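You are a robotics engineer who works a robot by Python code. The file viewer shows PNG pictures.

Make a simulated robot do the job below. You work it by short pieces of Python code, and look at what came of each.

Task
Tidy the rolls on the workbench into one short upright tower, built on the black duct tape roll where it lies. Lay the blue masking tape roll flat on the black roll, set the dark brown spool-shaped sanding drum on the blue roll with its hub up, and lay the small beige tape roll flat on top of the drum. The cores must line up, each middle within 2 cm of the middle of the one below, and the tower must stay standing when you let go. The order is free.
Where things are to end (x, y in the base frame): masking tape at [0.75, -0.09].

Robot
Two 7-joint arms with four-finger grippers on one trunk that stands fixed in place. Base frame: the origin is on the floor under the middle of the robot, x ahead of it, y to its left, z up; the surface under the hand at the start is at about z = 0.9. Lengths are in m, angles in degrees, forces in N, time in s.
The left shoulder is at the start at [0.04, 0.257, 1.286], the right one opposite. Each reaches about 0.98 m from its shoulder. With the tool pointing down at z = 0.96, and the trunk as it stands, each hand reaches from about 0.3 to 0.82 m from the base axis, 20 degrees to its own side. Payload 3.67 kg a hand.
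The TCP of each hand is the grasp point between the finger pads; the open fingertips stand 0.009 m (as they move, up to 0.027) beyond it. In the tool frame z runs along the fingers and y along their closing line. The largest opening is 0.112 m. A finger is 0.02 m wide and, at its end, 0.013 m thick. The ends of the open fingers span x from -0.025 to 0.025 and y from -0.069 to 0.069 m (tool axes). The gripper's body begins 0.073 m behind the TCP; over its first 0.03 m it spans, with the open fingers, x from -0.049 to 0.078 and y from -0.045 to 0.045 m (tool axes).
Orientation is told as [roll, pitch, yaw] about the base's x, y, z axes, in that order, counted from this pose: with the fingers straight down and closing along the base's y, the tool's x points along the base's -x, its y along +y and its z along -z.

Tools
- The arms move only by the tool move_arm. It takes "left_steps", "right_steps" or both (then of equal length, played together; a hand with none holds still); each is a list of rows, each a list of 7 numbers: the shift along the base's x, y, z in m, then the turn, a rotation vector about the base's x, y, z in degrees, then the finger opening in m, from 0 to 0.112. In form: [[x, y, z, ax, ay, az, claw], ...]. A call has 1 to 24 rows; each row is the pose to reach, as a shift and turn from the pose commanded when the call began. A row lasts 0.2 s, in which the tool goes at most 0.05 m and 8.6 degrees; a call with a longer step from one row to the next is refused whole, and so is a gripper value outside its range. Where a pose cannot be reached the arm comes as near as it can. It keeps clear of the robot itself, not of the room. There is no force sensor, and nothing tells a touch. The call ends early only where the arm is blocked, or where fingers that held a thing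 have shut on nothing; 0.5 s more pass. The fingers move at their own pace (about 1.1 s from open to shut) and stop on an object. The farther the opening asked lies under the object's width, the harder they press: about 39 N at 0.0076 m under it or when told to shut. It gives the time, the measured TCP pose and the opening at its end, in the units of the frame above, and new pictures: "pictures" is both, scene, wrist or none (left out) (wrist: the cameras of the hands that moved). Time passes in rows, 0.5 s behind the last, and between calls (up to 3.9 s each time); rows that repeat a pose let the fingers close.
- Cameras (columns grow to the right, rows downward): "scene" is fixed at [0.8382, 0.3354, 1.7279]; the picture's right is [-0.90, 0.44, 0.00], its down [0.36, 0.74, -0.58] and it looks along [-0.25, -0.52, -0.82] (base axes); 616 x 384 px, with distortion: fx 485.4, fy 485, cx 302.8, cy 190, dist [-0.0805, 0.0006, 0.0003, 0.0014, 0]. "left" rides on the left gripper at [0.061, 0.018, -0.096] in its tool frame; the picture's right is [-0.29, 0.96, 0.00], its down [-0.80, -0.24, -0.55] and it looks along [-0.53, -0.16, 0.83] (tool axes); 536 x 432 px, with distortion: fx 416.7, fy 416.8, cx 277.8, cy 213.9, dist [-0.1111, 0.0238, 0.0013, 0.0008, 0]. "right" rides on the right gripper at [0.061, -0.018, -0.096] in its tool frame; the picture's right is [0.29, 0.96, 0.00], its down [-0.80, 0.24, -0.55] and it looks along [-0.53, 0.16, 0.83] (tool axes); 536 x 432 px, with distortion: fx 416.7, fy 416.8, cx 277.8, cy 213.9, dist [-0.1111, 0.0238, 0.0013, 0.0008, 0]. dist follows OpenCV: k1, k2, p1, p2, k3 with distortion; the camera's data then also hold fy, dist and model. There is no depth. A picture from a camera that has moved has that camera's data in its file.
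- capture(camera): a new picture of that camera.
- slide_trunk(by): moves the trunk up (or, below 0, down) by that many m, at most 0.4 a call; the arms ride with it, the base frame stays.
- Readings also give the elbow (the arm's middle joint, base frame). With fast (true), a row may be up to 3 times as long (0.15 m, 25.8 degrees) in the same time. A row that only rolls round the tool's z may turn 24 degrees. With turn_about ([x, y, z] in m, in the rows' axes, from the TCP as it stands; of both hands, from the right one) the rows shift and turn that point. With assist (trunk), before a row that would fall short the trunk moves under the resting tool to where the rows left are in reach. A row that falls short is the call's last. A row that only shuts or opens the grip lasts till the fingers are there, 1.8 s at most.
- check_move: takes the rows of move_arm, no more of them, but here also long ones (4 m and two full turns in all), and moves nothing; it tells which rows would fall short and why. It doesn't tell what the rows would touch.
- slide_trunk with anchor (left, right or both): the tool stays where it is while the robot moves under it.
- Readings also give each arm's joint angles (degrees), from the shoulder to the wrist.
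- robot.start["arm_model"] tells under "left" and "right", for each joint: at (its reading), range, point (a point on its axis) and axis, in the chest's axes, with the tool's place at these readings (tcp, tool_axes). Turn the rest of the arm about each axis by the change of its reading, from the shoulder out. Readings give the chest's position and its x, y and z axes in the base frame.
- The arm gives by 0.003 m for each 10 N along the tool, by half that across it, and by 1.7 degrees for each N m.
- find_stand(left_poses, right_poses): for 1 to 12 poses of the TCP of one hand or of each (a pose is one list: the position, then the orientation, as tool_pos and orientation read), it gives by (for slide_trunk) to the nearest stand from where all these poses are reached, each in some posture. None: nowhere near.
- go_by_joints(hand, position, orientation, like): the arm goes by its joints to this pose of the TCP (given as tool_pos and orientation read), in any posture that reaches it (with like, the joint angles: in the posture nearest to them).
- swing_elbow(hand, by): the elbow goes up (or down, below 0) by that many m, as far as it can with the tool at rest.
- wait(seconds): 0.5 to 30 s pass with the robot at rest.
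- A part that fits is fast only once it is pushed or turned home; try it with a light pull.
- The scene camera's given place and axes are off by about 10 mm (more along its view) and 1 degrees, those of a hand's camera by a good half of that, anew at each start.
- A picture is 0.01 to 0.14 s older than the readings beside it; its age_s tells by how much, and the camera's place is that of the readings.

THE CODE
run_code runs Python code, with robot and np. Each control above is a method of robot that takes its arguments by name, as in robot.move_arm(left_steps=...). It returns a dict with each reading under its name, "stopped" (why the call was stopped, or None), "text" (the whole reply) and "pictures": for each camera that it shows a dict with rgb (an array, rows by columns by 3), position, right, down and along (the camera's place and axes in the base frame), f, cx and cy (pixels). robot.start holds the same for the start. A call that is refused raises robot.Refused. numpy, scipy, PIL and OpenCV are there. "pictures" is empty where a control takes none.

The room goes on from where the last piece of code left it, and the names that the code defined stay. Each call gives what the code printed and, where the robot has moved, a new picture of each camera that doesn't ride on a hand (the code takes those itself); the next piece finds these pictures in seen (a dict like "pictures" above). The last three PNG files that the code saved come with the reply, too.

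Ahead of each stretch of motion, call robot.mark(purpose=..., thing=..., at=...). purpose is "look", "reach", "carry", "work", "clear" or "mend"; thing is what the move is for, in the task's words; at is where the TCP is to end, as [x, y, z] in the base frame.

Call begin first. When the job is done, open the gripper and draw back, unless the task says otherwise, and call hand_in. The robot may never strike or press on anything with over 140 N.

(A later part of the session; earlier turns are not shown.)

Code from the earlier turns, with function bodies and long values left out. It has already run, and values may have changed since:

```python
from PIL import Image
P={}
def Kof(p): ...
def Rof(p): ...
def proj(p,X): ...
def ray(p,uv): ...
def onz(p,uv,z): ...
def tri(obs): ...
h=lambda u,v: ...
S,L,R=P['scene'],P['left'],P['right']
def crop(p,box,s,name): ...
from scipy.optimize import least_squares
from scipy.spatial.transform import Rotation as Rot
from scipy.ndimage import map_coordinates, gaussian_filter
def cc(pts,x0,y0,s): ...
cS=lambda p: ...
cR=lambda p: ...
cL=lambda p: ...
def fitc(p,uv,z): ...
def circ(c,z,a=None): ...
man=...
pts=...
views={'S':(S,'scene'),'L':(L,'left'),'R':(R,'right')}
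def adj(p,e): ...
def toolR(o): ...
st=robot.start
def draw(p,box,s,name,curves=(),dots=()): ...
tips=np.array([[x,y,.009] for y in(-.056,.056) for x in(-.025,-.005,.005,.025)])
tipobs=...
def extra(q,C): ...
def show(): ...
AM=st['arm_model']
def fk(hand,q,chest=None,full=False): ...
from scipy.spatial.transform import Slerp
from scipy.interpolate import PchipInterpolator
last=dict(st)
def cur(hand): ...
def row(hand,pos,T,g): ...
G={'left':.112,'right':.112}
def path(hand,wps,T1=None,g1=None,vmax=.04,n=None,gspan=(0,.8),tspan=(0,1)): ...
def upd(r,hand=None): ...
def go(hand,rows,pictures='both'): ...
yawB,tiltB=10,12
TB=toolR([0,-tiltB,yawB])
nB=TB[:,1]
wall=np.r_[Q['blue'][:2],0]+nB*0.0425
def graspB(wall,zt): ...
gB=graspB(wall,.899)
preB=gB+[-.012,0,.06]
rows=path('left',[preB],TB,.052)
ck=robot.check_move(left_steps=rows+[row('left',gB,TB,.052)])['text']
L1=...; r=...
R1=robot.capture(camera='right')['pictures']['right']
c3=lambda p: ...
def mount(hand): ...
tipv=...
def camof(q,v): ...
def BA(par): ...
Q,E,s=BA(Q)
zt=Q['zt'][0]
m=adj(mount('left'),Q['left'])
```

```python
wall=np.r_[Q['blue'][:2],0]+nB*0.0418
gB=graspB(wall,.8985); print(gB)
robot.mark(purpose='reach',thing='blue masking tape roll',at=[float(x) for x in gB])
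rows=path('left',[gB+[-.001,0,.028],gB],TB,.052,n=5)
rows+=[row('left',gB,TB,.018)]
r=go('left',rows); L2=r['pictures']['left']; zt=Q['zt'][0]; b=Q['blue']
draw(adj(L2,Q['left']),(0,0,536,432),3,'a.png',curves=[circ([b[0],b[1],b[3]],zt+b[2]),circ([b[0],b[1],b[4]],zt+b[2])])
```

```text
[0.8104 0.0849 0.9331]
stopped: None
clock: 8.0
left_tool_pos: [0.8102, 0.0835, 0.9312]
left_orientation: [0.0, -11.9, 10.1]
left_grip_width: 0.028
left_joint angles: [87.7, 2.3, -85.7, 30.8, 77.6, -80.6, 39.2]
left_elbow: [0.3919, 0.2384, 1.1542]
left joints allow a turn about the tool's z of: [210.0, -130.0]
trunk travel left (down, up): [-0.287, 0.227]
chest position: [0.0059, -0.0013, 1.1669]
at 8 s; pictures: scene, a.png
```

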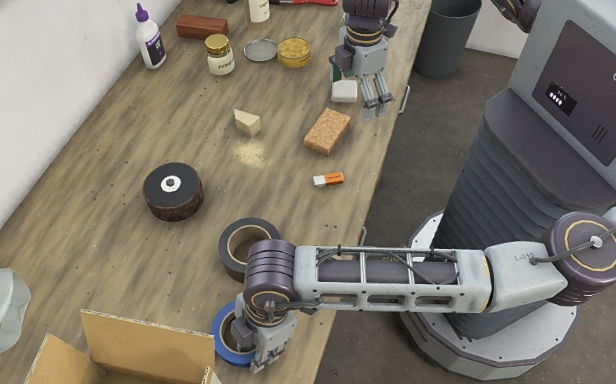

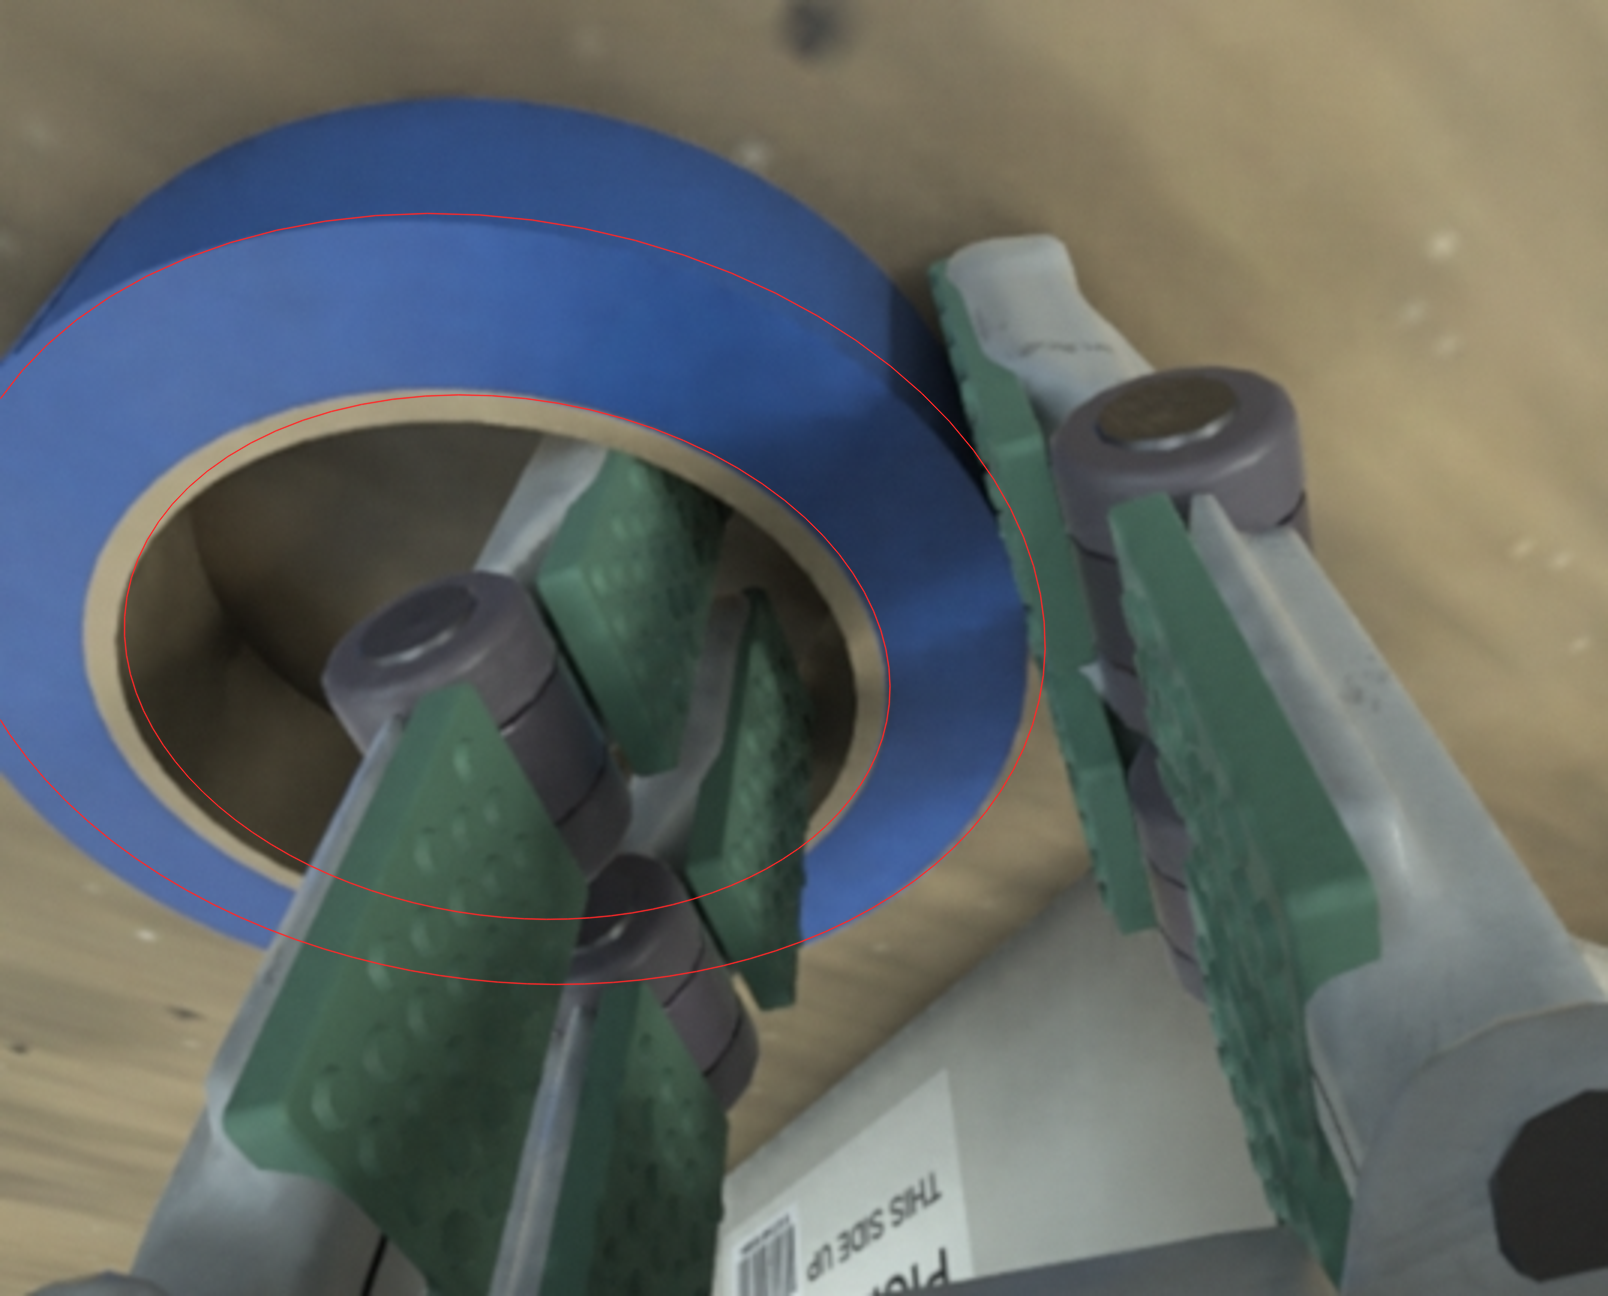

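```python
gBr=(cur('left')[0]+gB)/2
offB=np.r_[Q['blue'][:2]+[0,-.001],0]-np.r_[gBr[:2],0]
plB=np.r_[Q['black'][:2],gBr[2]+Q['black'][2]]-offB; print(plB)
robot.mark(purpose='carry',thing='blue masking tape roll',at=[float(x) for x in plB])
rows=path('left',[gBr+[-.006,0,.04],gBr+[-.022,-.025,.072],plB+[.008,.025,.024],plB+[0,0,.013]],TB,.018,vmax=.03)
ck=robot.check_move(left_steps=rows)['text']; print(ck)
if 'every row' in ck:
    r=go('left',rows); L3=r['pictures']['left']; S3=r['pictures']['scene']; k=Q['black']
    c=cur('left')[0]+offB; z=zt+c[2]-gBr[2]
    draw(adj(L3,Q['left']),(0,0,536,432),3,'a.png',curves=[circ([c[0],c[1],b[3]],z+b[2]),circ([c[0],c[1],b[4]],z+b[2]),circ([k[0],k[1],k[3]],zt+k[2]),circ([k[0],k[1],k[3]],zt)])
```

```text
[ 0.7397 -0.0516  0.98  ]
every row is in reach
stopped: None
clock: 11.2
left_tool_pos: [0.7415, -0.0514, 0.9954]
left_orientation: [0.0, -12.0, 10.1]
left_grip_width: 0.028
left_joint angles: [93.1, -2.8, -86.7, 43.1, 79.8, -87.4, 56.0]
left_elbow: [0.391, 0.2056, 1.1857]
left joints allow a turn about the tool's z of: [220.0, -120.0]
trunk travel left (down, up): [-0.287, 0.227]
chest position: [0.0057, -0.0017, 1.1646]
at 11 s; pictures: scene, a.png
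```

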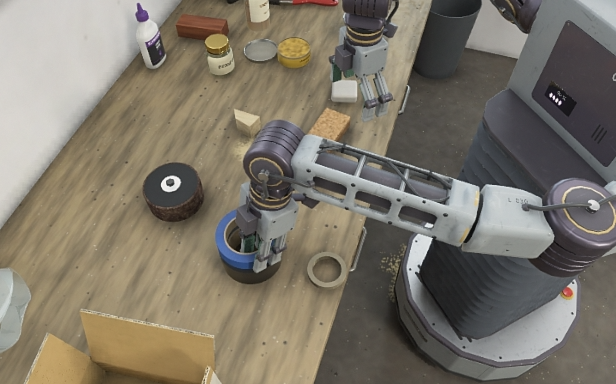

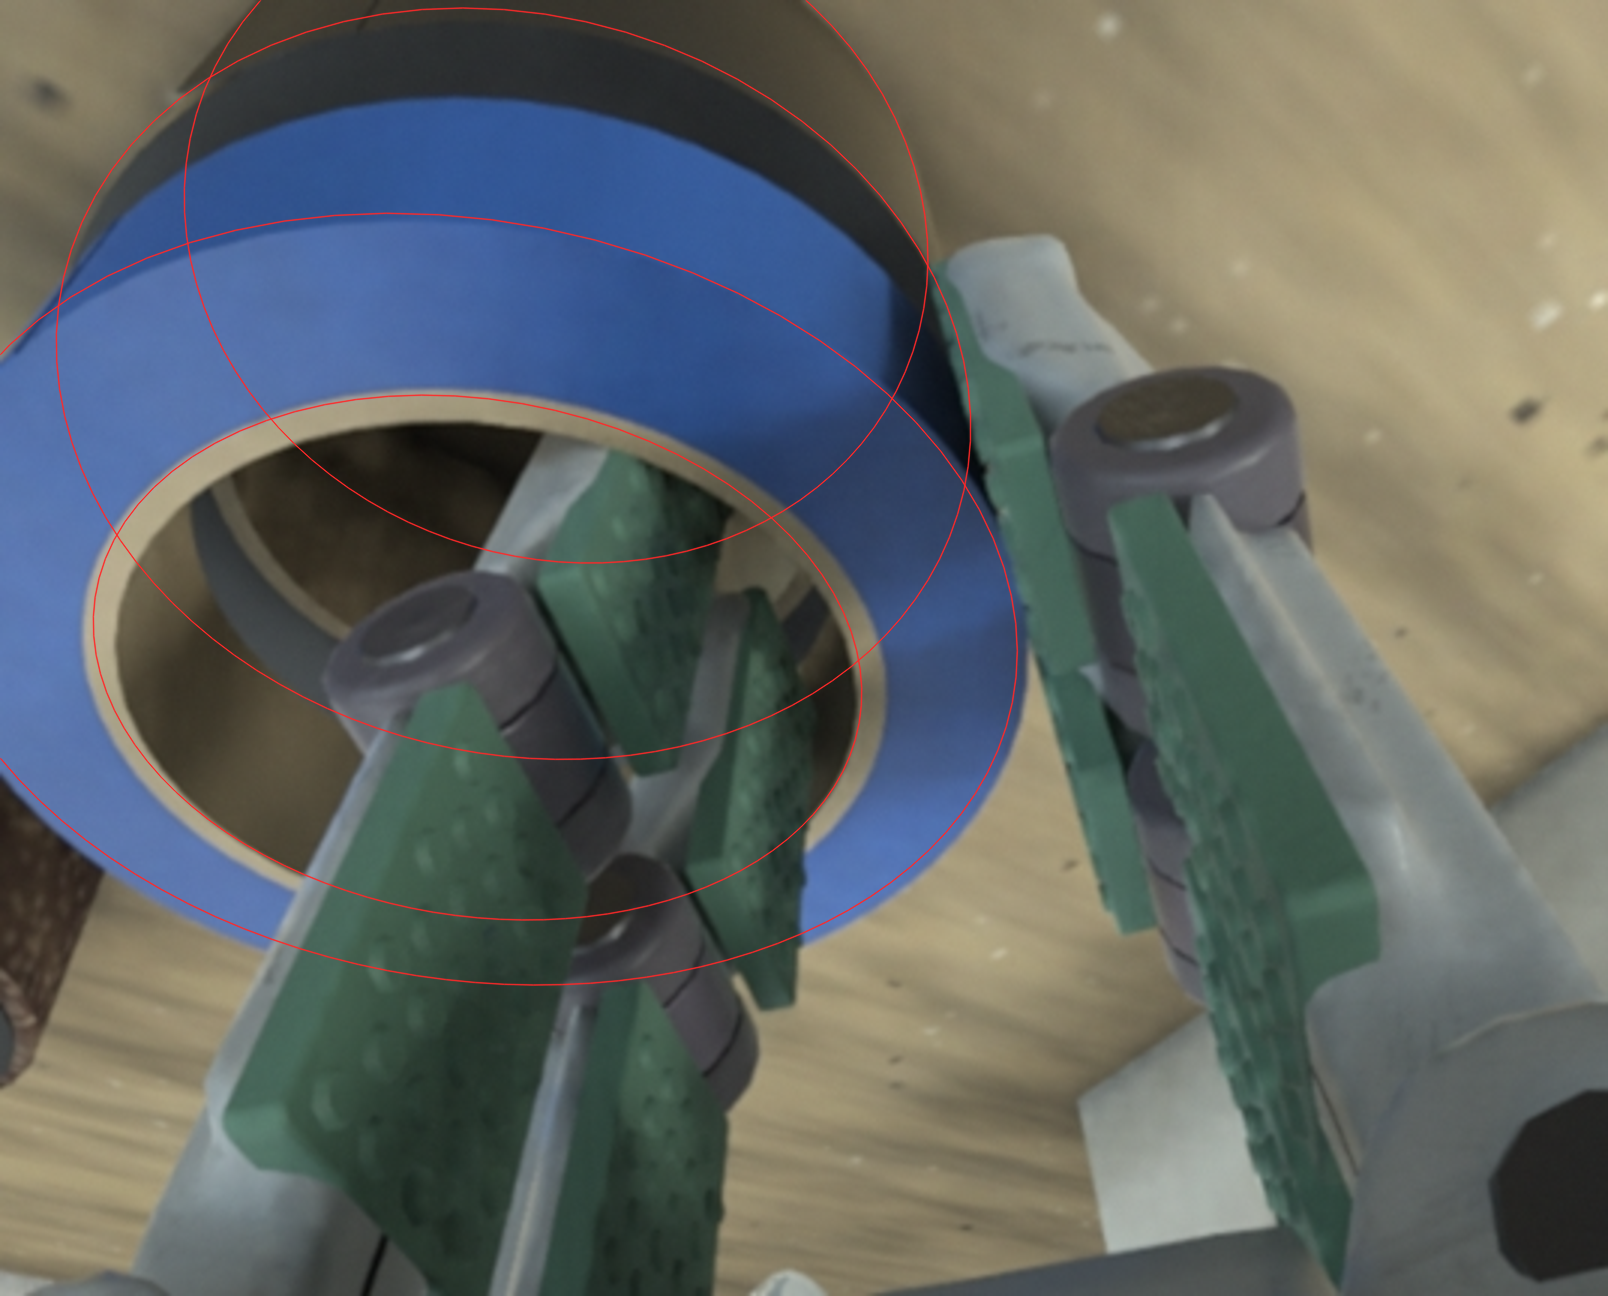

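```python
r=go('left',[[0,0,-.006,0,0,0,.018],[0,0,-.0115,0,0,0,.018],[0,0,-.0145,0,0,0,.018]]); L4=r['pictures']['left']
draw(adj(L4,Q['left']),(0,0,536,432),2,'a.png')
Rx=robot.capture(camera='right')['pictures']['right']; crop(r['pictures']['scene'],(190,170,330,300),6,'b.png')
```

```text
stopped: None
clock: 12.1
left_tool_pos: [0.7406, -0.0505, 0.9801]
left_orientation: [0.0, -11.9, 10.1]
left_grip_width: 0.028
left_joint angles: [91.8, -2.8, -87.0, 43.1, 79.0, -86.4, 56.1]
left_elbow: [0.3876, 0.2071, 1.1784]
left joints allow a turn about the tool's z of: [220.0, -120.0]
trunk travel left (down, up): [-0.287, 0.227]
chest position: [0.0057, -0.0016, 1.1646]
at 12 s; pictures: scene, a.png, b.png
```

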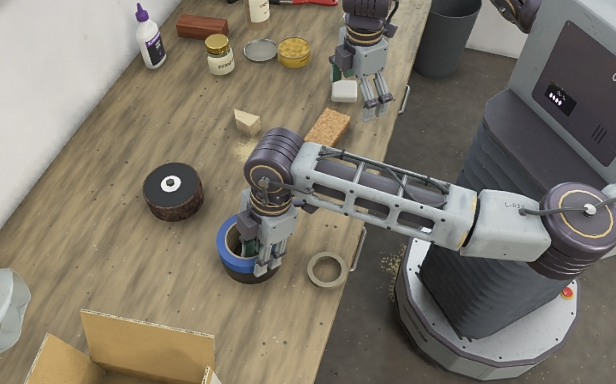

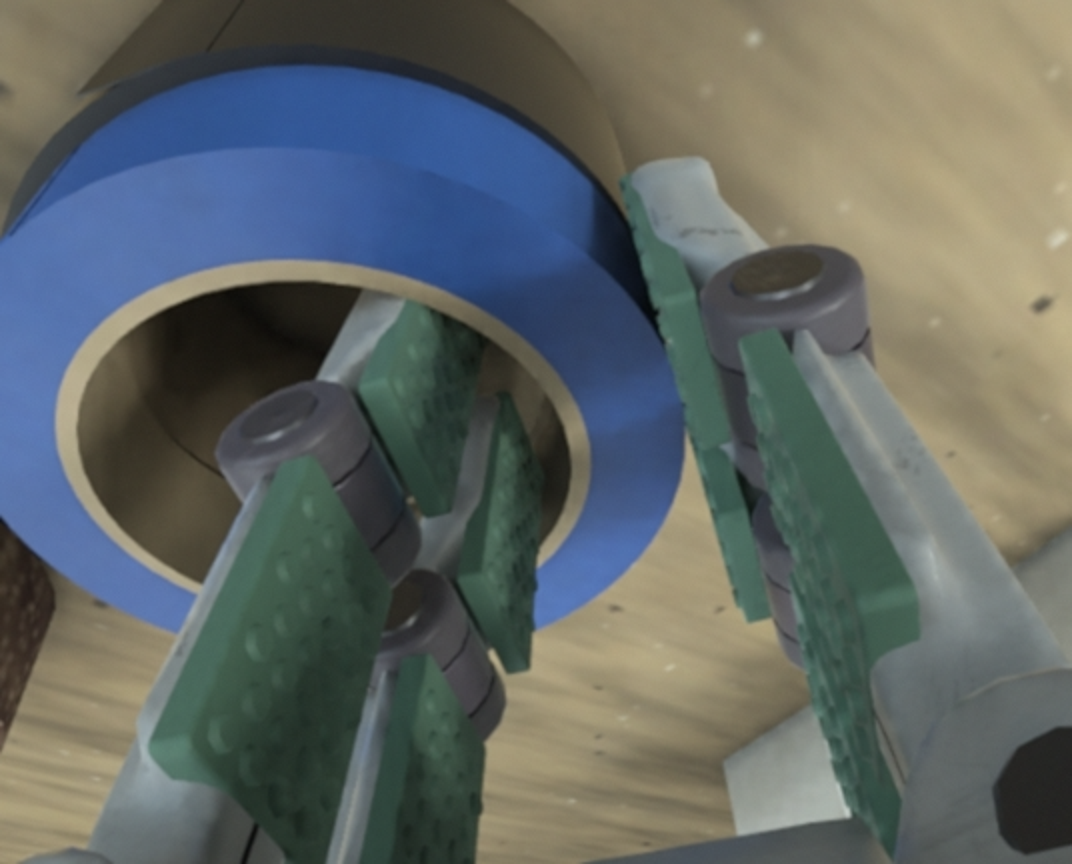

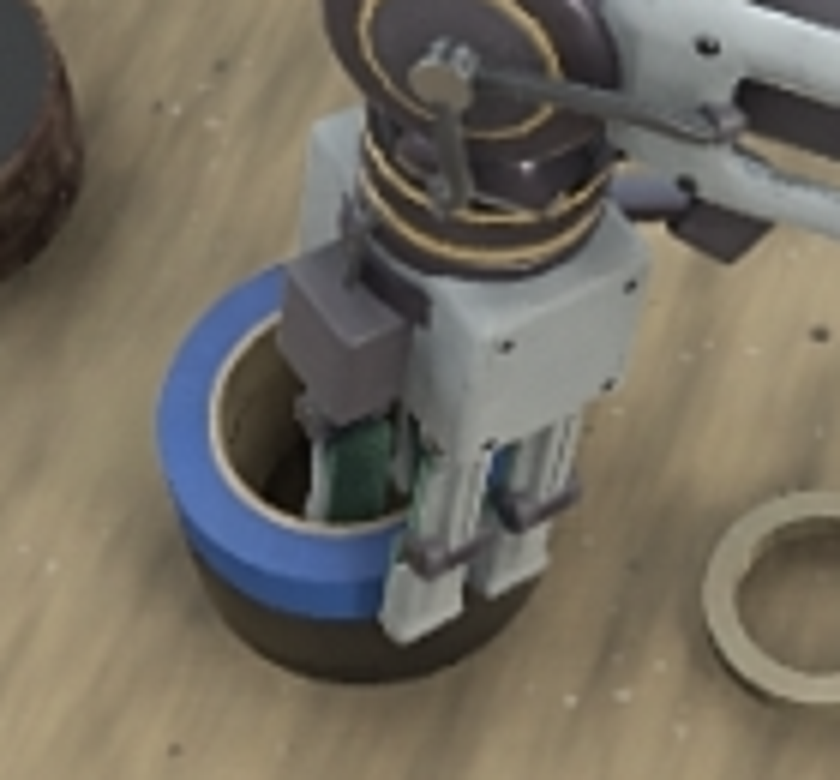

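```python
p0=cur('left')[0]; home=np.array([.55,.21,1.10]); TH=toolR([0,-20,-25])
robot.mark(purpose='clear',thing='blue masking tape roll',at=[float(x) for x in home])
G['left']=.052
rows=[[0,0,0,0,0,0,.052]]+path('left',[p0+[-.002,0,.035],p0+[-.012,.012,.07],home],TH,.112,vmax=.045,gspan=(.25,.9),tspan=(.2,1))
ck=robot.check_move(left_steps=rows)['text']; print(ck)
if 'every row' in ck:
    r=go('left',rows); L5=r['pictures']['left']; S5=r['pictures']['scene']
    draw(adj(L5,Q['left']),(0,0,536,432),2,'a.png',curves=[circ([k[0],k[1],b[3]],zt+k[2]+b[2])])
def chest(): return np.array(last['chest position']),np.array(last['chest axes']).T
def ik(hand,pos,T,q0,w=1e-4):
    rg=np.array(AM[hand]['range'])
    def f(q):
        t,M=fk(hand,q,chest()); return np.r_[t-pos,.3*Rot.from_matrix(M@T.T).as_rotvec(),w*np.radians(q-q0)]
    s=least_squares(f,np.clip(q0,rg[:,0]+1,rg[:,1]-1),bounds=(rg[:,0],rg[:,1])); return s.x,np.linalg.norm(s.fun[:6])
rng=np.random.default_rng(0); rg=np.array(AM['right']['range'])
for i in range(14):
    q0=rng.uniform(rg[:,0],rg[:,1]) if i else np.array(last['right_joint angles'])
    q,e=ik('right',np.array([.77,-.285,1.0]),toolR([0,-4,0]),q0)
    print(q.round(0),round(e,4),fk('right',q,chest(),True)[2][3])
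```

```text
every row is in reach
stopped: None
clock: 16.8
left_tool_pos: [0.5518, 0.2089, 1.099]
left_orientation: [-0.2, -20.3, -25.1]
left_grip_width: 0.1118
left_joint angles: [95.0, 59.8, -74.8, 115.1, 90.2, -88.8, 30.7]
left_elbow: [0.2399, 0.5465, 1.1911]
left joints allow a turn about the tool's z of: [200.0, -140.0]
trunk travel left (down, up): [-0.287, 0.227]
chest position: [0.0047, 0.0005, 1.1643]
[ -66.  147.   55.   64.  -64.   72. -157.] 0.0404 [ 0.3295 -0.4251  1.2739]
[  95.    4. -147.    2.  -32.   93.  172.] 0.04 [ 0.3923 -0.2637  1.1707]
[ 115.  -11.  147.   46. -144.  -73.  -15.] 0.0 [ 0.3672 -0.2041  1.2856]
[ 98. -22. 100.  46. -98. -87. -23.] 0.0 [ 0.3752 -0.156   1.2092]
[-66. 147.  45.  54. -43.  69. 172.] 0.1152 [ 0.3294 -0.4281  1.2693]
[  93.    4.  -15.    2. -164.   94.  172.] 0.0392 [ 0.3883 -0.2708  1.2172]
[ -66.  147.   55.   64.  -64.   72. -157.] 0.0404 [ 0.3295 -0.4251  1.2739]
[  86.   25.  -69.   46. -108.   97. -162.] 0.0 [ 0.3705 -0.3777  1.1529]
[  94.   27.  -89.   46.  -91.   91. -161.] 0.0 [ 0.3674 -0.3841  1.189 ]
[-66. 147.  55.  64. 116. -72.  23.] 0.0404 [ 0.3295 -0.4251  1.2739]
[  93.   -0.   14.    2.  164.   94. -172.] 0.0569 [ 0.3885 -0.2633  1.2171]
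[  76.   19.  -40.   46.   46. -106.   13.] 0.0 [ 0.3752 -0.3485  1.108 ]
[105. -20. 117.  46.  66.  82. 158.] 0.0 [ 0.3723 -0.1655  1.2403]
[  93.    4.  -15.    2. -164.   94.  172.] 0.0392 [ 0.3883 -0.2708  1.2172]
at 17 s; pictures: scene, a.png
```

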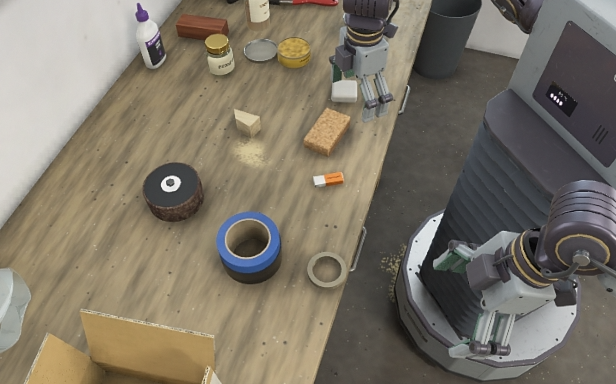

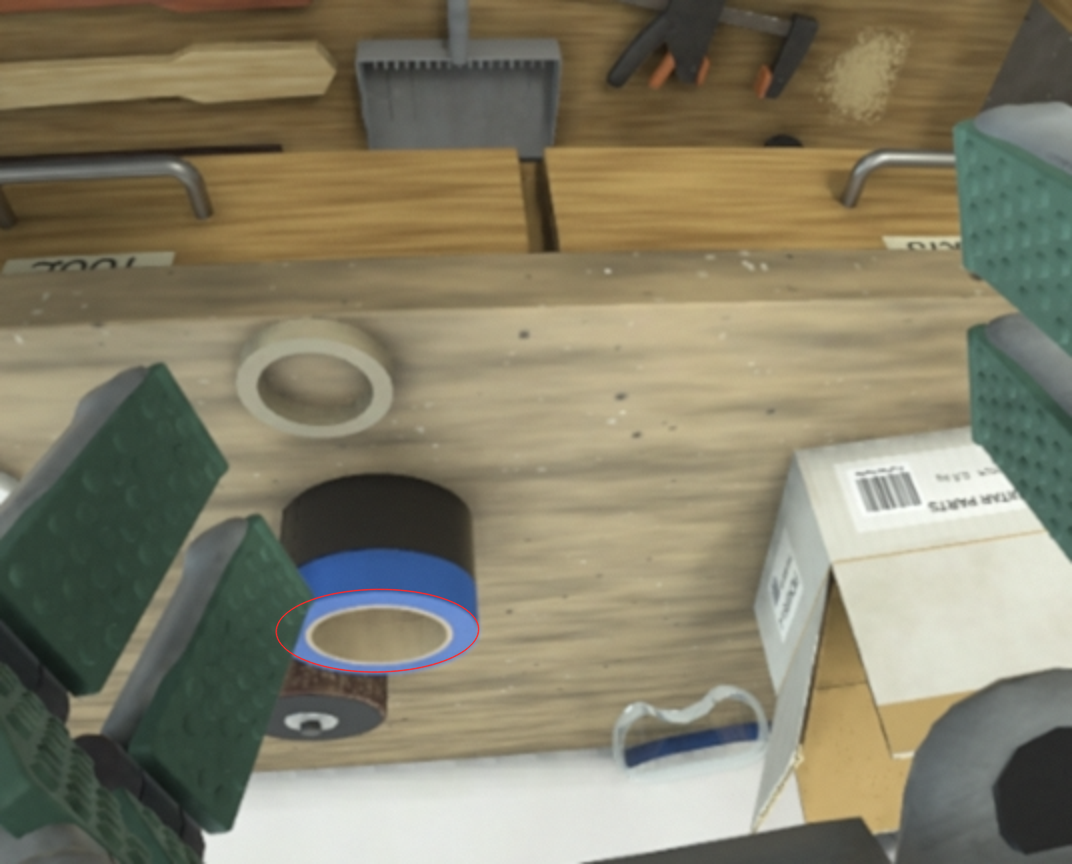

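```python
qs=np.array(last['right_joint angles']); preD=np.array([.775,-.272,1.03]); oD=[0,-4,-12]
qA,e=ik('right',preD,toolR(oD),np.array([94,27,-89,46,-91,91,-155.])); print(qA,e)
for u in np.linspace(0,1,11):
    t,T,J=fk('right',qs+(qA-qs)*u,chest(),True); print(round(u,1),t,T[:,2],J[3])
for p_,o_ in(([.80,-.279,.925],[0,-4,-12]),([.72,-.085,1.0],[0,-4,-12]),([.638,0,.92],[0,0,-12]),([.638,0,.92],[0,0,-30]),([.75,-.09,1.05],[0,0,-12])):
    print(p_,*ik('right',np.array(p_),toolR(o_),qA))
crop(L5,(120,325,205,380),14,'a.png')
```

```text
[  96.3278   23.084   -88.7859   41.4253  -90.9322   93.3511 -149.7096] 1.0748923279035952e-08
0.0 [ 0.439  -0.2456  1.0601] [ 0.005  -0.0006 -1.    ] [ 0.1599 -0.5228  1.3623]
0.1 [ 0.4853 -0.3513  1.0957] [ 0.1239  0.0858 -0.9886] [ 0.1064 -0.5628  1.3262]
0.2 [ 0.5044 -0.4484  1.0989] [ 0.2108  0.1774 -0.9614] [ 0.0725 -0.5908  1.2717]
0.3 [ 0.5158 -0.5162  1.0675] [ 0.2587  0.2775 -0.9253] [ 0.0637 -0.6053  1.2082]
0.4 [ 0.5353 -0.5424  1.0141] [ 0.2635  0.3798 -0.8868] [ 0.0817 -0.6058  1.147 ]
0.5 [ 0.5689 -0.5263  0.9582] [ 0.2244  0.4674 -0.8552] [ 0.1231 -0.5922  1.0986]
0.6 [ 0.6125 -0.4773  0.917 ] [ 0.15    0.5157 -0.8436] [ 0.1806 -0.5654  1.0714]
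0.7 [ 0.6585 -0.4122  0.9004] [ 0.0628  0.4999 -0.8638] [ 0.2444 -0.527   1.0701]
0.8 [ 0.7017 -0.3489  0.9116] [-0.0015  0.4037 -0.9149] [ 0.3037 -0.479   1.0948]
0.9 [ 0.7409 -0.3006  0.9531] [-0.006   0.2263 -0.9741] [ 0.349  -0.4237  1.1416]
1.0 [ 0.775 -0.272  1.03 ] [ 0.0682 -0.0145 -0.9976] [ 0.3734 -0.3638  1.203 ]
[0.8, -0.279, 0.925] [  88.4961   15.6689  -89.9137   26.5574  -91.9142   84.872  -157.018 ] 8.616528354325989e-08
[0.72, -0.085, 1.0] [  94.0496   16.0477  -88.6009   57.4749  -91.2791   91.8236 -126.6219] 2.125238116729591e-08
[0.638, 0, 0.92] [  88.3039   14.5548  -90.8631   70.4791  -91.112    88.2273 -112.0455] 5.606087179301824e-08
[0.638, 0, 0.92] [ 88.2423  14.5501 -90.7703  70.4701 -91.1939  88.2801 -94.0499] 7.025490211450335e-08
[0.75, -0.09, 1.05] [  97.704     5.0775  -87.4795   33.9812  -88.3338   98.1385 -138.8063] 3.643164405317094e-08
at 17 s; pictures: a.png
```

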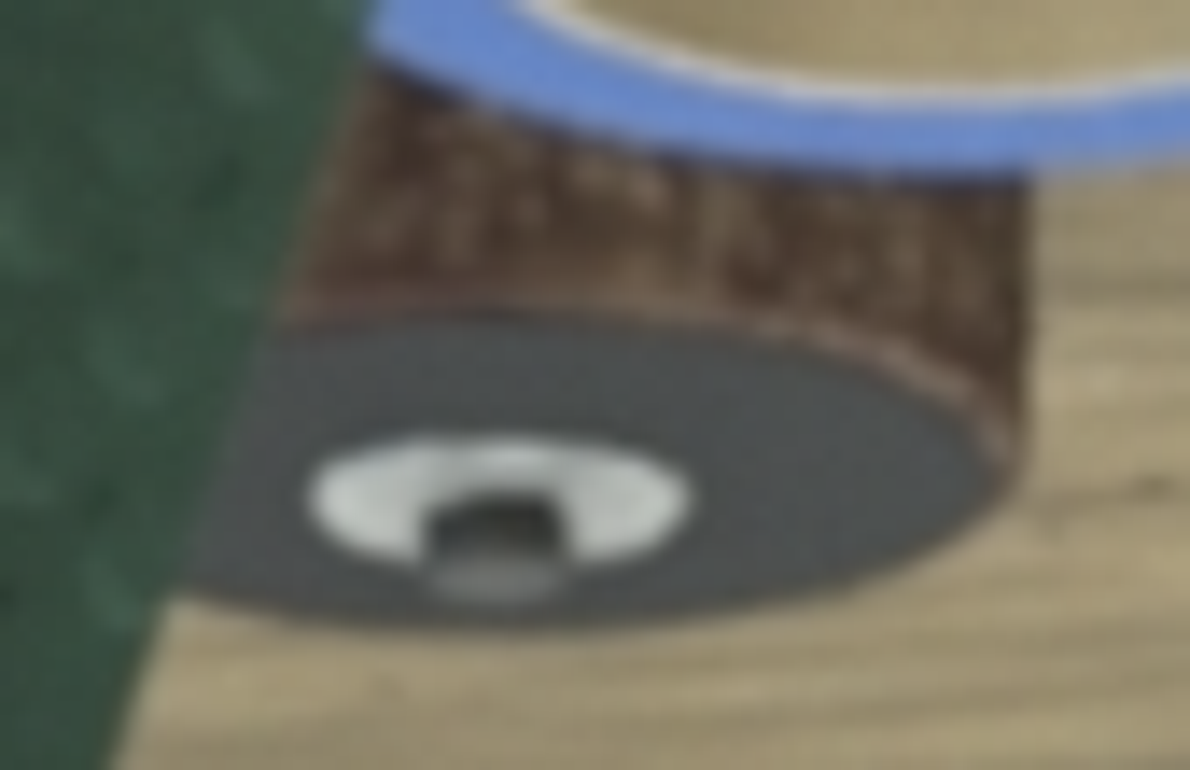

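```python
def ikq3(pos,T,q3,q0):
    def f(q):
        t,M=fk('right',q,chest()); return np.r_[t-pos,.3*Rot.from_matrix(M@T.T).as_rotvec(),.01*np.radians(q[2]-q3)]
    s=least_squares(f,np.clip(q0,rg[:,0]+1,rg[:,1]-1),bounds=(rg[:,0],rg[:,1])); return s.x,np.linalg.norm(s.fun)
def ev(q):
    X=np.array([fk('right',qs+(q-qs)*u,chest())[0] for u in np.linspace(0,1,21)]); d=X[-1]-X[0]
    u=np.clip((X-X[0])@d/(d@d),0,1); return round(X[:,2].min(),3),round(X[:,2].max(),3),round(np.linalg.norm(X-X[0]-u[:,None]*d,axis=1).max(),3),round(np.linalg.norm(np.diff(X,axis=0),axis=1).sum(),3)
for pos in([.775,-.272,1.05],[.7,-.26,1.08],[.6,-.26,1.1]):
    for q3 in(-140,-115,-90,-65,-45,-30,-15):
        q,e=ikq3(np.array(pos),toolR(oD),q3,np.array([90,25,q3,50,-180-q3,93,-150.]))
        print(pos,q.round(0),round(e,4),ev(q))
    for q3 in(-90,-60,-30,0,30):
        q,e=ikq3(np.array(pos),toolR(oD),q3,np.array([80,20,q3,50,-q3,-93,30.]))
        print('  B',pos,q.round(0),round(e,4),ev(q))
```

```text
[0.775, -0.272, 1.05] [ 114.   15. -140.   40.  -44.   81. -156.] 0.0 (np.float64(0.837), np.float64(1.076), np.float64(0.235), np.float64(0.869))
[0.775, -0.272, 1.05] [ 107.   20. -115.   40.  -67.   87. -152.] 0.0 (np.float64(0.876), np.float64(1.088), np.float64(0.262), np.float64(0.834))
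[0.775, -0.272, 1.05] [  98.   22.  -90.   40.  -89.   94. -150.] 0.0 (np.float64(0.908), np.float64(1.103), np.float64(0.292), np.float64(0.838))
[0.775, -0.272, 1.05] [  90.   20.  -65.   40. -112.  102. -152.] 0.0 (np.float64(0.933), np.float64(1.121), np.float64(0.327), np.float64(0.878))
[0.775, -0.272, 1.05] [  83.   16.  -45.   40. -131.  107. -155.] 0.0 (np.float64(0.947), np.float64(1.139), np.float64(0.36), np.float64(0.938))
[0.775, -0.272, 1.05] [  80.   12.  -30.   40. -147.  110. -159.] 0.0 (np.float64(0.954), np.float64(1.156), np.float64(0.39), np.float64(1.001))
[0.775, -0.272, 1.05] [  78.    7.  -15.   40. -163.  112. -164.] 0.0 (np.float64(0.958), np.float64(1.178), np.float64(0.425), np.float64(1.083))
  B [0.775, -0.272, 1.05] [ 98.  22. -90.  40.  91. -94.  30.] 0.0 (np.float64(0.945), np.float64(1.271), np.float64(0.413), np.float64(1.252))
  B [0.775, -0.272, 1.05] [  88.   20.  -60.   40.   64. -103.   28.] 0.0 (np.float64(0.984), np.float64(1.336), np.float64(0.494), np.float64(1.404))
  B [0.775, -0.272, 1.05] [  80.   12.  -30.   40.   33. -110.   21.] 0.0 (np.float64(1.0), np.float64(1.401), np.float64(0.582), np.float64(1.604))
  B [0.775, -0.272, 1.05] [  77.    1.   -0.   40.   -1. -113.   11.] 0.0 (np.float64(1.0), np.float64(1.471), np.float64(0.675), np.float64(1.854))
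  B [0.775, -0.272, 1.05] [  80.  -10.   30.   40.  -35. -110.    0.] 0.0 (np.float64(0.984), np.float64(1.543), np.float64(0.762), np.float64(2.154))
[0.7, -0.26, 1.08] [ 129.   25. -140.   68.  -48.   76. -145.] 0.0 (np.float64(0.948), np.float64(1.08), np.float64(0.181), np.float64(0.681))
[0.7, -0.26, 1.08] [ 116.   34. -115.   68.  -69.   87. -139.] 0.0 (np.float64(0.97), np.float64(1.09), np.float64(0.212), np.float64(0.637))
[0.7, -0.26, 1.08] [ 102.   36.  -90.   68.  -87.   97. -136.] 0.0 (np.float64(0.986), np.float64(1.099), np.float64(0.24), np.float64(0.643))
[0.7, -0.26, 1.08] [  87.   34.  -65.   68. -104.  108. -137.] 0.0 (np.float64(0.996), np.float64(1.11), np.float64(0.266), np.float64(0.68))
[0.7, -0.26, 1.08] [  79.   29.  -49.   68. -118.  115. -140.] 0.0007 (np.float64(1.0), np.float64(1.117), np.float64(0.285), np.float64(0.717))
[0.7, -0.26, 1.08] [  79.   29.  -49.   68. -118.  115. -140.] 0.0033 (np.float64(1.0), np.float64(1.117), np.float64(0.285), np.float64(0.717))
[0.7, -0.26, 1.08] [  79.   29.  -49.   68. -118.  115. -140.] 0.0059 (np.float64(1.0), np.float64(1.117), np.float64(0.285), np.float64(0.717))
  B [0.7, -0.26, 1.08] [102.  36. -90.  68.  93. -97.  44.] 0.0 (np.float64(1.036), np.float64(1.296), np.float64(0.351), np.float64(1.061))
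  B [0.7, -0.26, 1.08] [  85.   33.  -60.   68.   72. -110.   42.] 0.0 (np.float64(1.048), np.float64(1.344), np.float64(0.418), np.float64(1.209))
  B [0.7, -0.26, 1.08] [  79.   29.  -49.   68.   62. -115.   40.] 0.0033 (np.float64(1.049), np.float64(1.362), np.float64(0.444), np.float64(1.272))
  B [0.7, -0.26, 1.08] [  79.   29.  -49.   68.   62. -115.   40.] 0.0085 (np.float64(1.049), np.float64(1.362), np.float64(0.444), np.float64(1.273))
  B [0.7, -0.26, 1.08] [  79.   29.  -48.   68.   62. -115.   40.] 0.0137 (np.float64(1.049), np.float64(1.363), np.float64(0.444), np.float64(1.273))
[0.6, -0.26, 1.1] [ 142.   37. -140.   92.  -54.   76. -134.] 0.0 (np.float64(1.023), np.float64(1.1), np.float64(0.15), np.float64(0.53))
[0.6, -0.26, 1.1] [ 125.   47. -115.   92.  -70.   88. -128.] 0.0 (np.float64(1.031), np.float64(1.1), np.float64(0.177), np.float64(0.475))
[0.6, -0.26, 1.1] [ 106.   50.  -90.   92.  -82.   99. -125.] 0.0 (np.float64(1.038), np.float64(1.1), np.float64(0.195), np.float64(0.477))
[0.6, -0.26, 1.1] [  87.   47.  -65.   92.  -95.  111. -125.] 0.0 (np.float64(1.041), np.float64(1.101), np.float64(0.209), np.float64(0.499))
[0.6, -0.26, 1.1] [  81.   45.  -56.   93. -100.  115. -125.] 0.002 (np.float64(1.041), np.float64(1.102), np.float64(0.215), np.float64(0.509))
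[0.6, -0.26, 1.1] [  81.   45.  -56.   93. -100.  115. -125.] 0.0046 (np.float64(1.041), np.float64(1.102), np.float64(0.214), np.float64(0.509))
[0.6, -0.26, 1.1] [  81.   45.  -56.   93. -100.  115. -125.] 0.0072 (np.float64(1.041), np.float64(1.102), np.float64(0.214), np.float64(0.509))
  B [0.6, -0.26, 1.1] [106.  50. -90.  93.  98. -99.  55.] 0.0 (np.float64(1.06), np.float64(1.317), np.float64(0.303), np.float64(0.918))
  B [0.6, -0.26, 1.1] [  83.   46.  -60.   93.   83. -113.   55.] 0.0 (np.float64(1.06), np.float64(1.347), np.float64(0.347), np.float64(1.031))
  B [0.6, -0.26, 1.1] [  81.   45.  -56.   93.   80. -115.   55.] 0.0046 (np.float64(1.06), np.float64(1.351), np.float64(0.352), np.float64(1.046))
  B [0.6, -0.26, 1.1] [  81.   45.  -56.   93.   80. -115.   55.] 0.0098 (np.float64(1.06), np.float64(1.351), np.float64(0.352), np.float64(1.046))
  B [0.6, -0.26, 1.1] [  81.   45.  -56.   93.   80. -115.   55.] 0.0151 (np.float64(1.06), np.float64(1.351), np.float64(0.352), np.float64(1.046))
at 17 s; pictures: none, as the robot has not moved
```

```python
robot.mark(purpose='reach',thing='dark brown sanding drum',at=[.804,-.279,.922])
upd(robot.go_by_joints(hand='right',position=[.6,-.26,1.10],orientation=oD,like=[125,47,-115,92,-70,88,-128]),'right')
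TD=toolR(oD); fD=np.array([np.cos(np.radians(oD[2])),np.sin(np.radians(oD[2])),0])
preD=np.r_[Q['drum'][:2],.995]-fD*.056
rows=path('right',[preD],TD,.112)
ck=robot.check_move(right_steps=rows)['text']; print(ck)
if 'every row' in ck:
    r=go('right',rows); R2=r['pictures']['right']; S6=r['pictures']['scene']; d=Q['drum']
    draw(adj(R2,Q['right']),(0,0,536,432),3,'a.png',curves=[circ([d[0],d[1],d[3]],zt+d[2]),circ([d[0],d[1],d[3]],zt),circ([d[0],d[1],d[4]],zt+d[2])])
```

```text
stopped: None
clock: 27.6
right_tool_pos: [0.5994, -0.2604, 1.0994]
right_orientation: [0.0, -3.9, -11.7]
right_grip_width: 0.1122
right_joint angles: [126.7, 47.2, -116.9, 93.6, -69.0, 87.6, -127.7]
right_elbow: [0.2546, -0.4957, 1.3098]
trunk travel left (down, up): [-0.287, 0.227]
chest position: [0.0053, -0.0003, 1.1649]
every row is in reach
stopped: None
clock: 30.1
right_tool_pos: [0.7867, -0.2755, 0.9956]
right_orientation: [0.1, -4.3, -12.1]
right_grip_width: 0.1122
right_joint angles: [103.4, 21.0, -115.1, 40.7, -68.6, 82.8, -151.5]
right_elbow: [0.3732, -0.3553, 1.2303]
right joints allow a turn about the tool's z of: [330.0, -20.0]
trunk travel left (down, up): [-0.287, 0.227]
chest position: [0.0072, 0.0006, 1.165]
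at 30 s; pictures: scene, a.png
```

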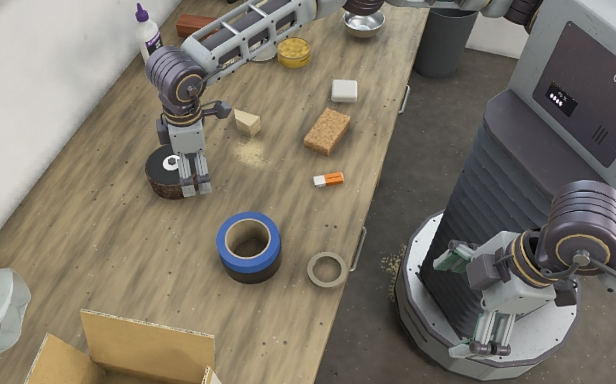

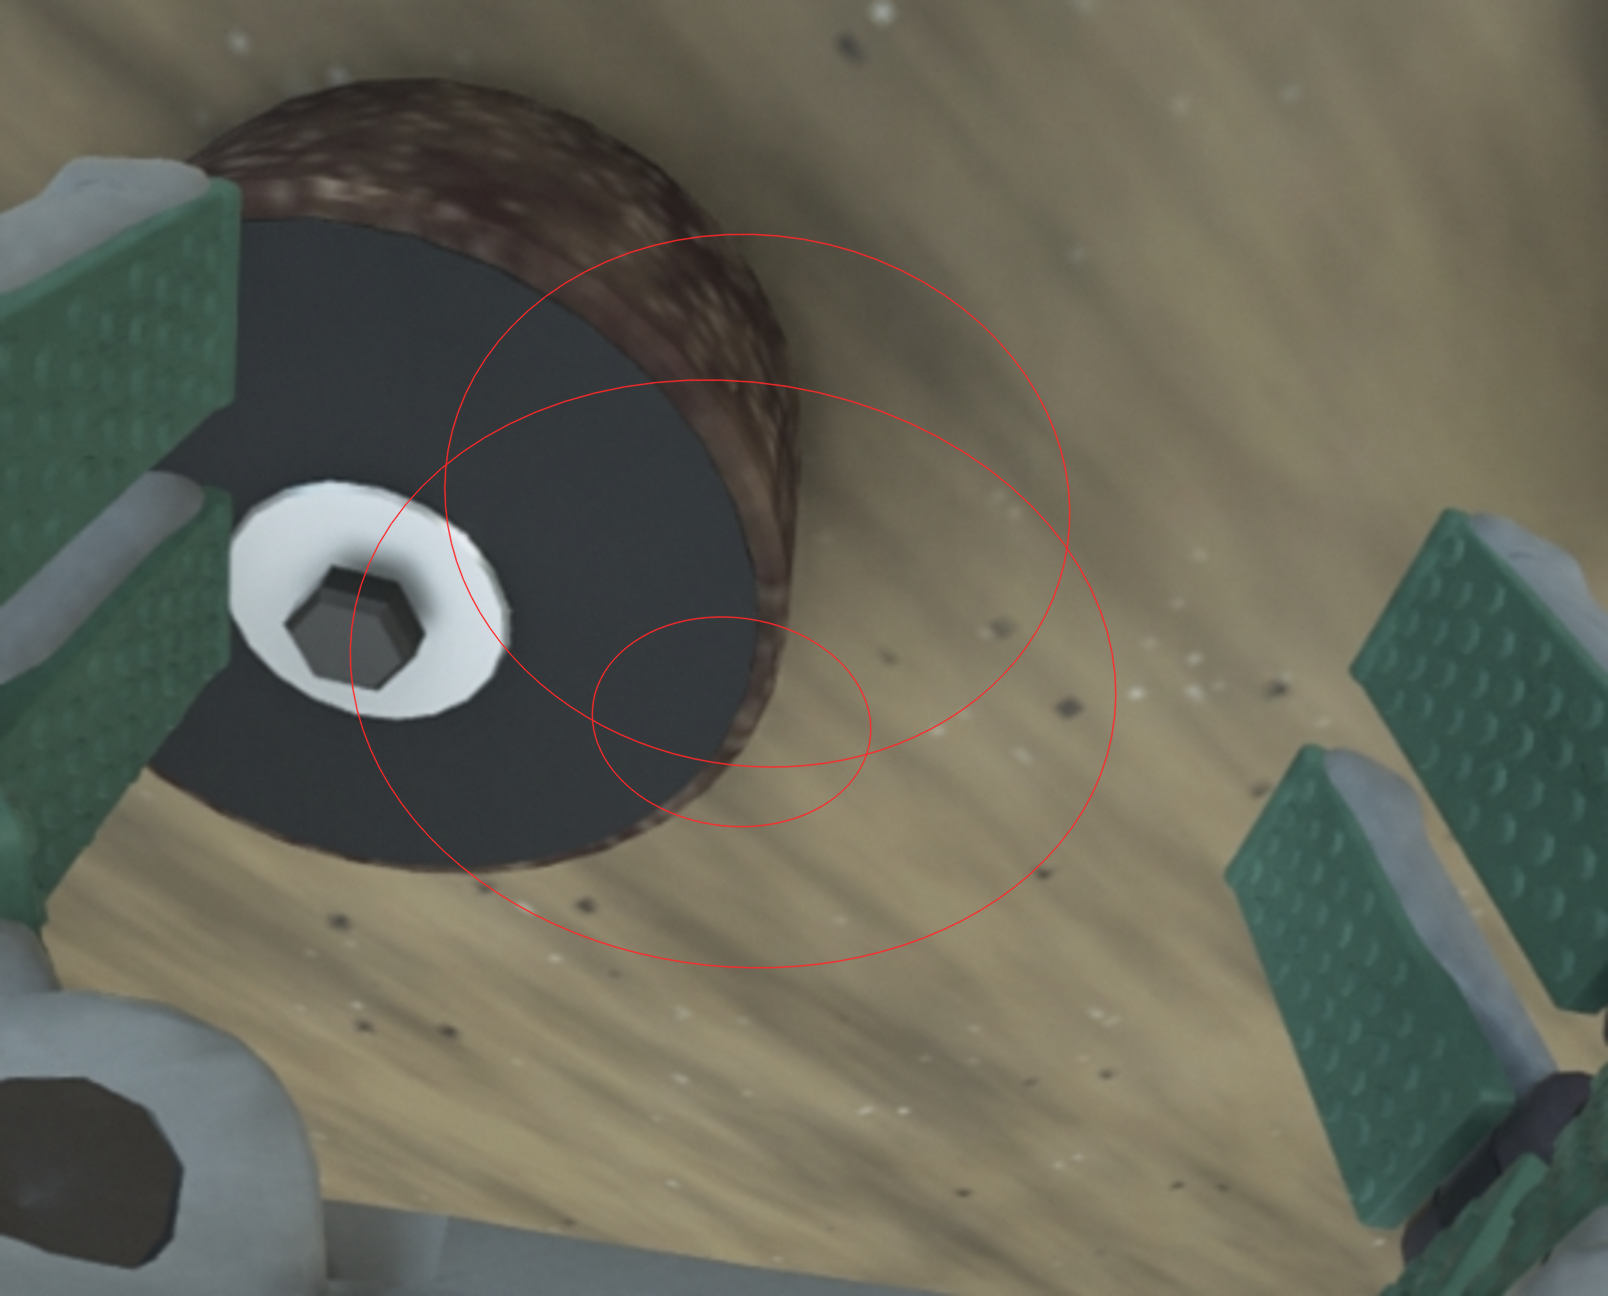

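```python
S7=robot.capture(camera='scene')['pictures']['scene']; R3=robot.capture(camera='right')['pictures']['right']; L6=robot.capture(camera='left')['pictures']['left']
cR2=adj(R2,Q['right'])
face=c3([(250,219),(330,219),(440,245),(540,292),(630,357),(700,440),(748,540),(757,630),(735,715),(680,790),(580,849),(460,867),(330,852),(220,810),(160,772)])
for z in(.946,.948,.950): print(z,fitc(cR2,face,z))
print(fitc(cR2,c3([(230,570),(330,481),(450,520),(510,620),(400,719),(290,683)]),.949))
print('hand pic change',np.abs(R3['rgb'].astype(float)-R2['rgb']).mean())
df=np.abs(gaussian_filter(S7['rgb'].astype(float),(1,1,0))-gaussian_filter(S5['rgb'].astype(float),(1,1,0))).max(2)
Image.fromarray(np.clip(df*4,0,255).astype(np.uint8)).resize((1232,768)).save('a.png')
crop(S7,(0,0,616,384),2,'b.png'); crop(L6,(0,0,536,432),2,'c.png')
```

```text
0.946 [ 0.8231 -0.3389  0.0555]
0.948 [ 0.8215 -0.3381  0.0547]
0.95 [ 0.82   -0.3372  0.0539]
[ 0.822  -0.3376  0.0203]
hand pic change 20.286726091763406
at 30 s; pictures: a.png, b.png, c.png
```

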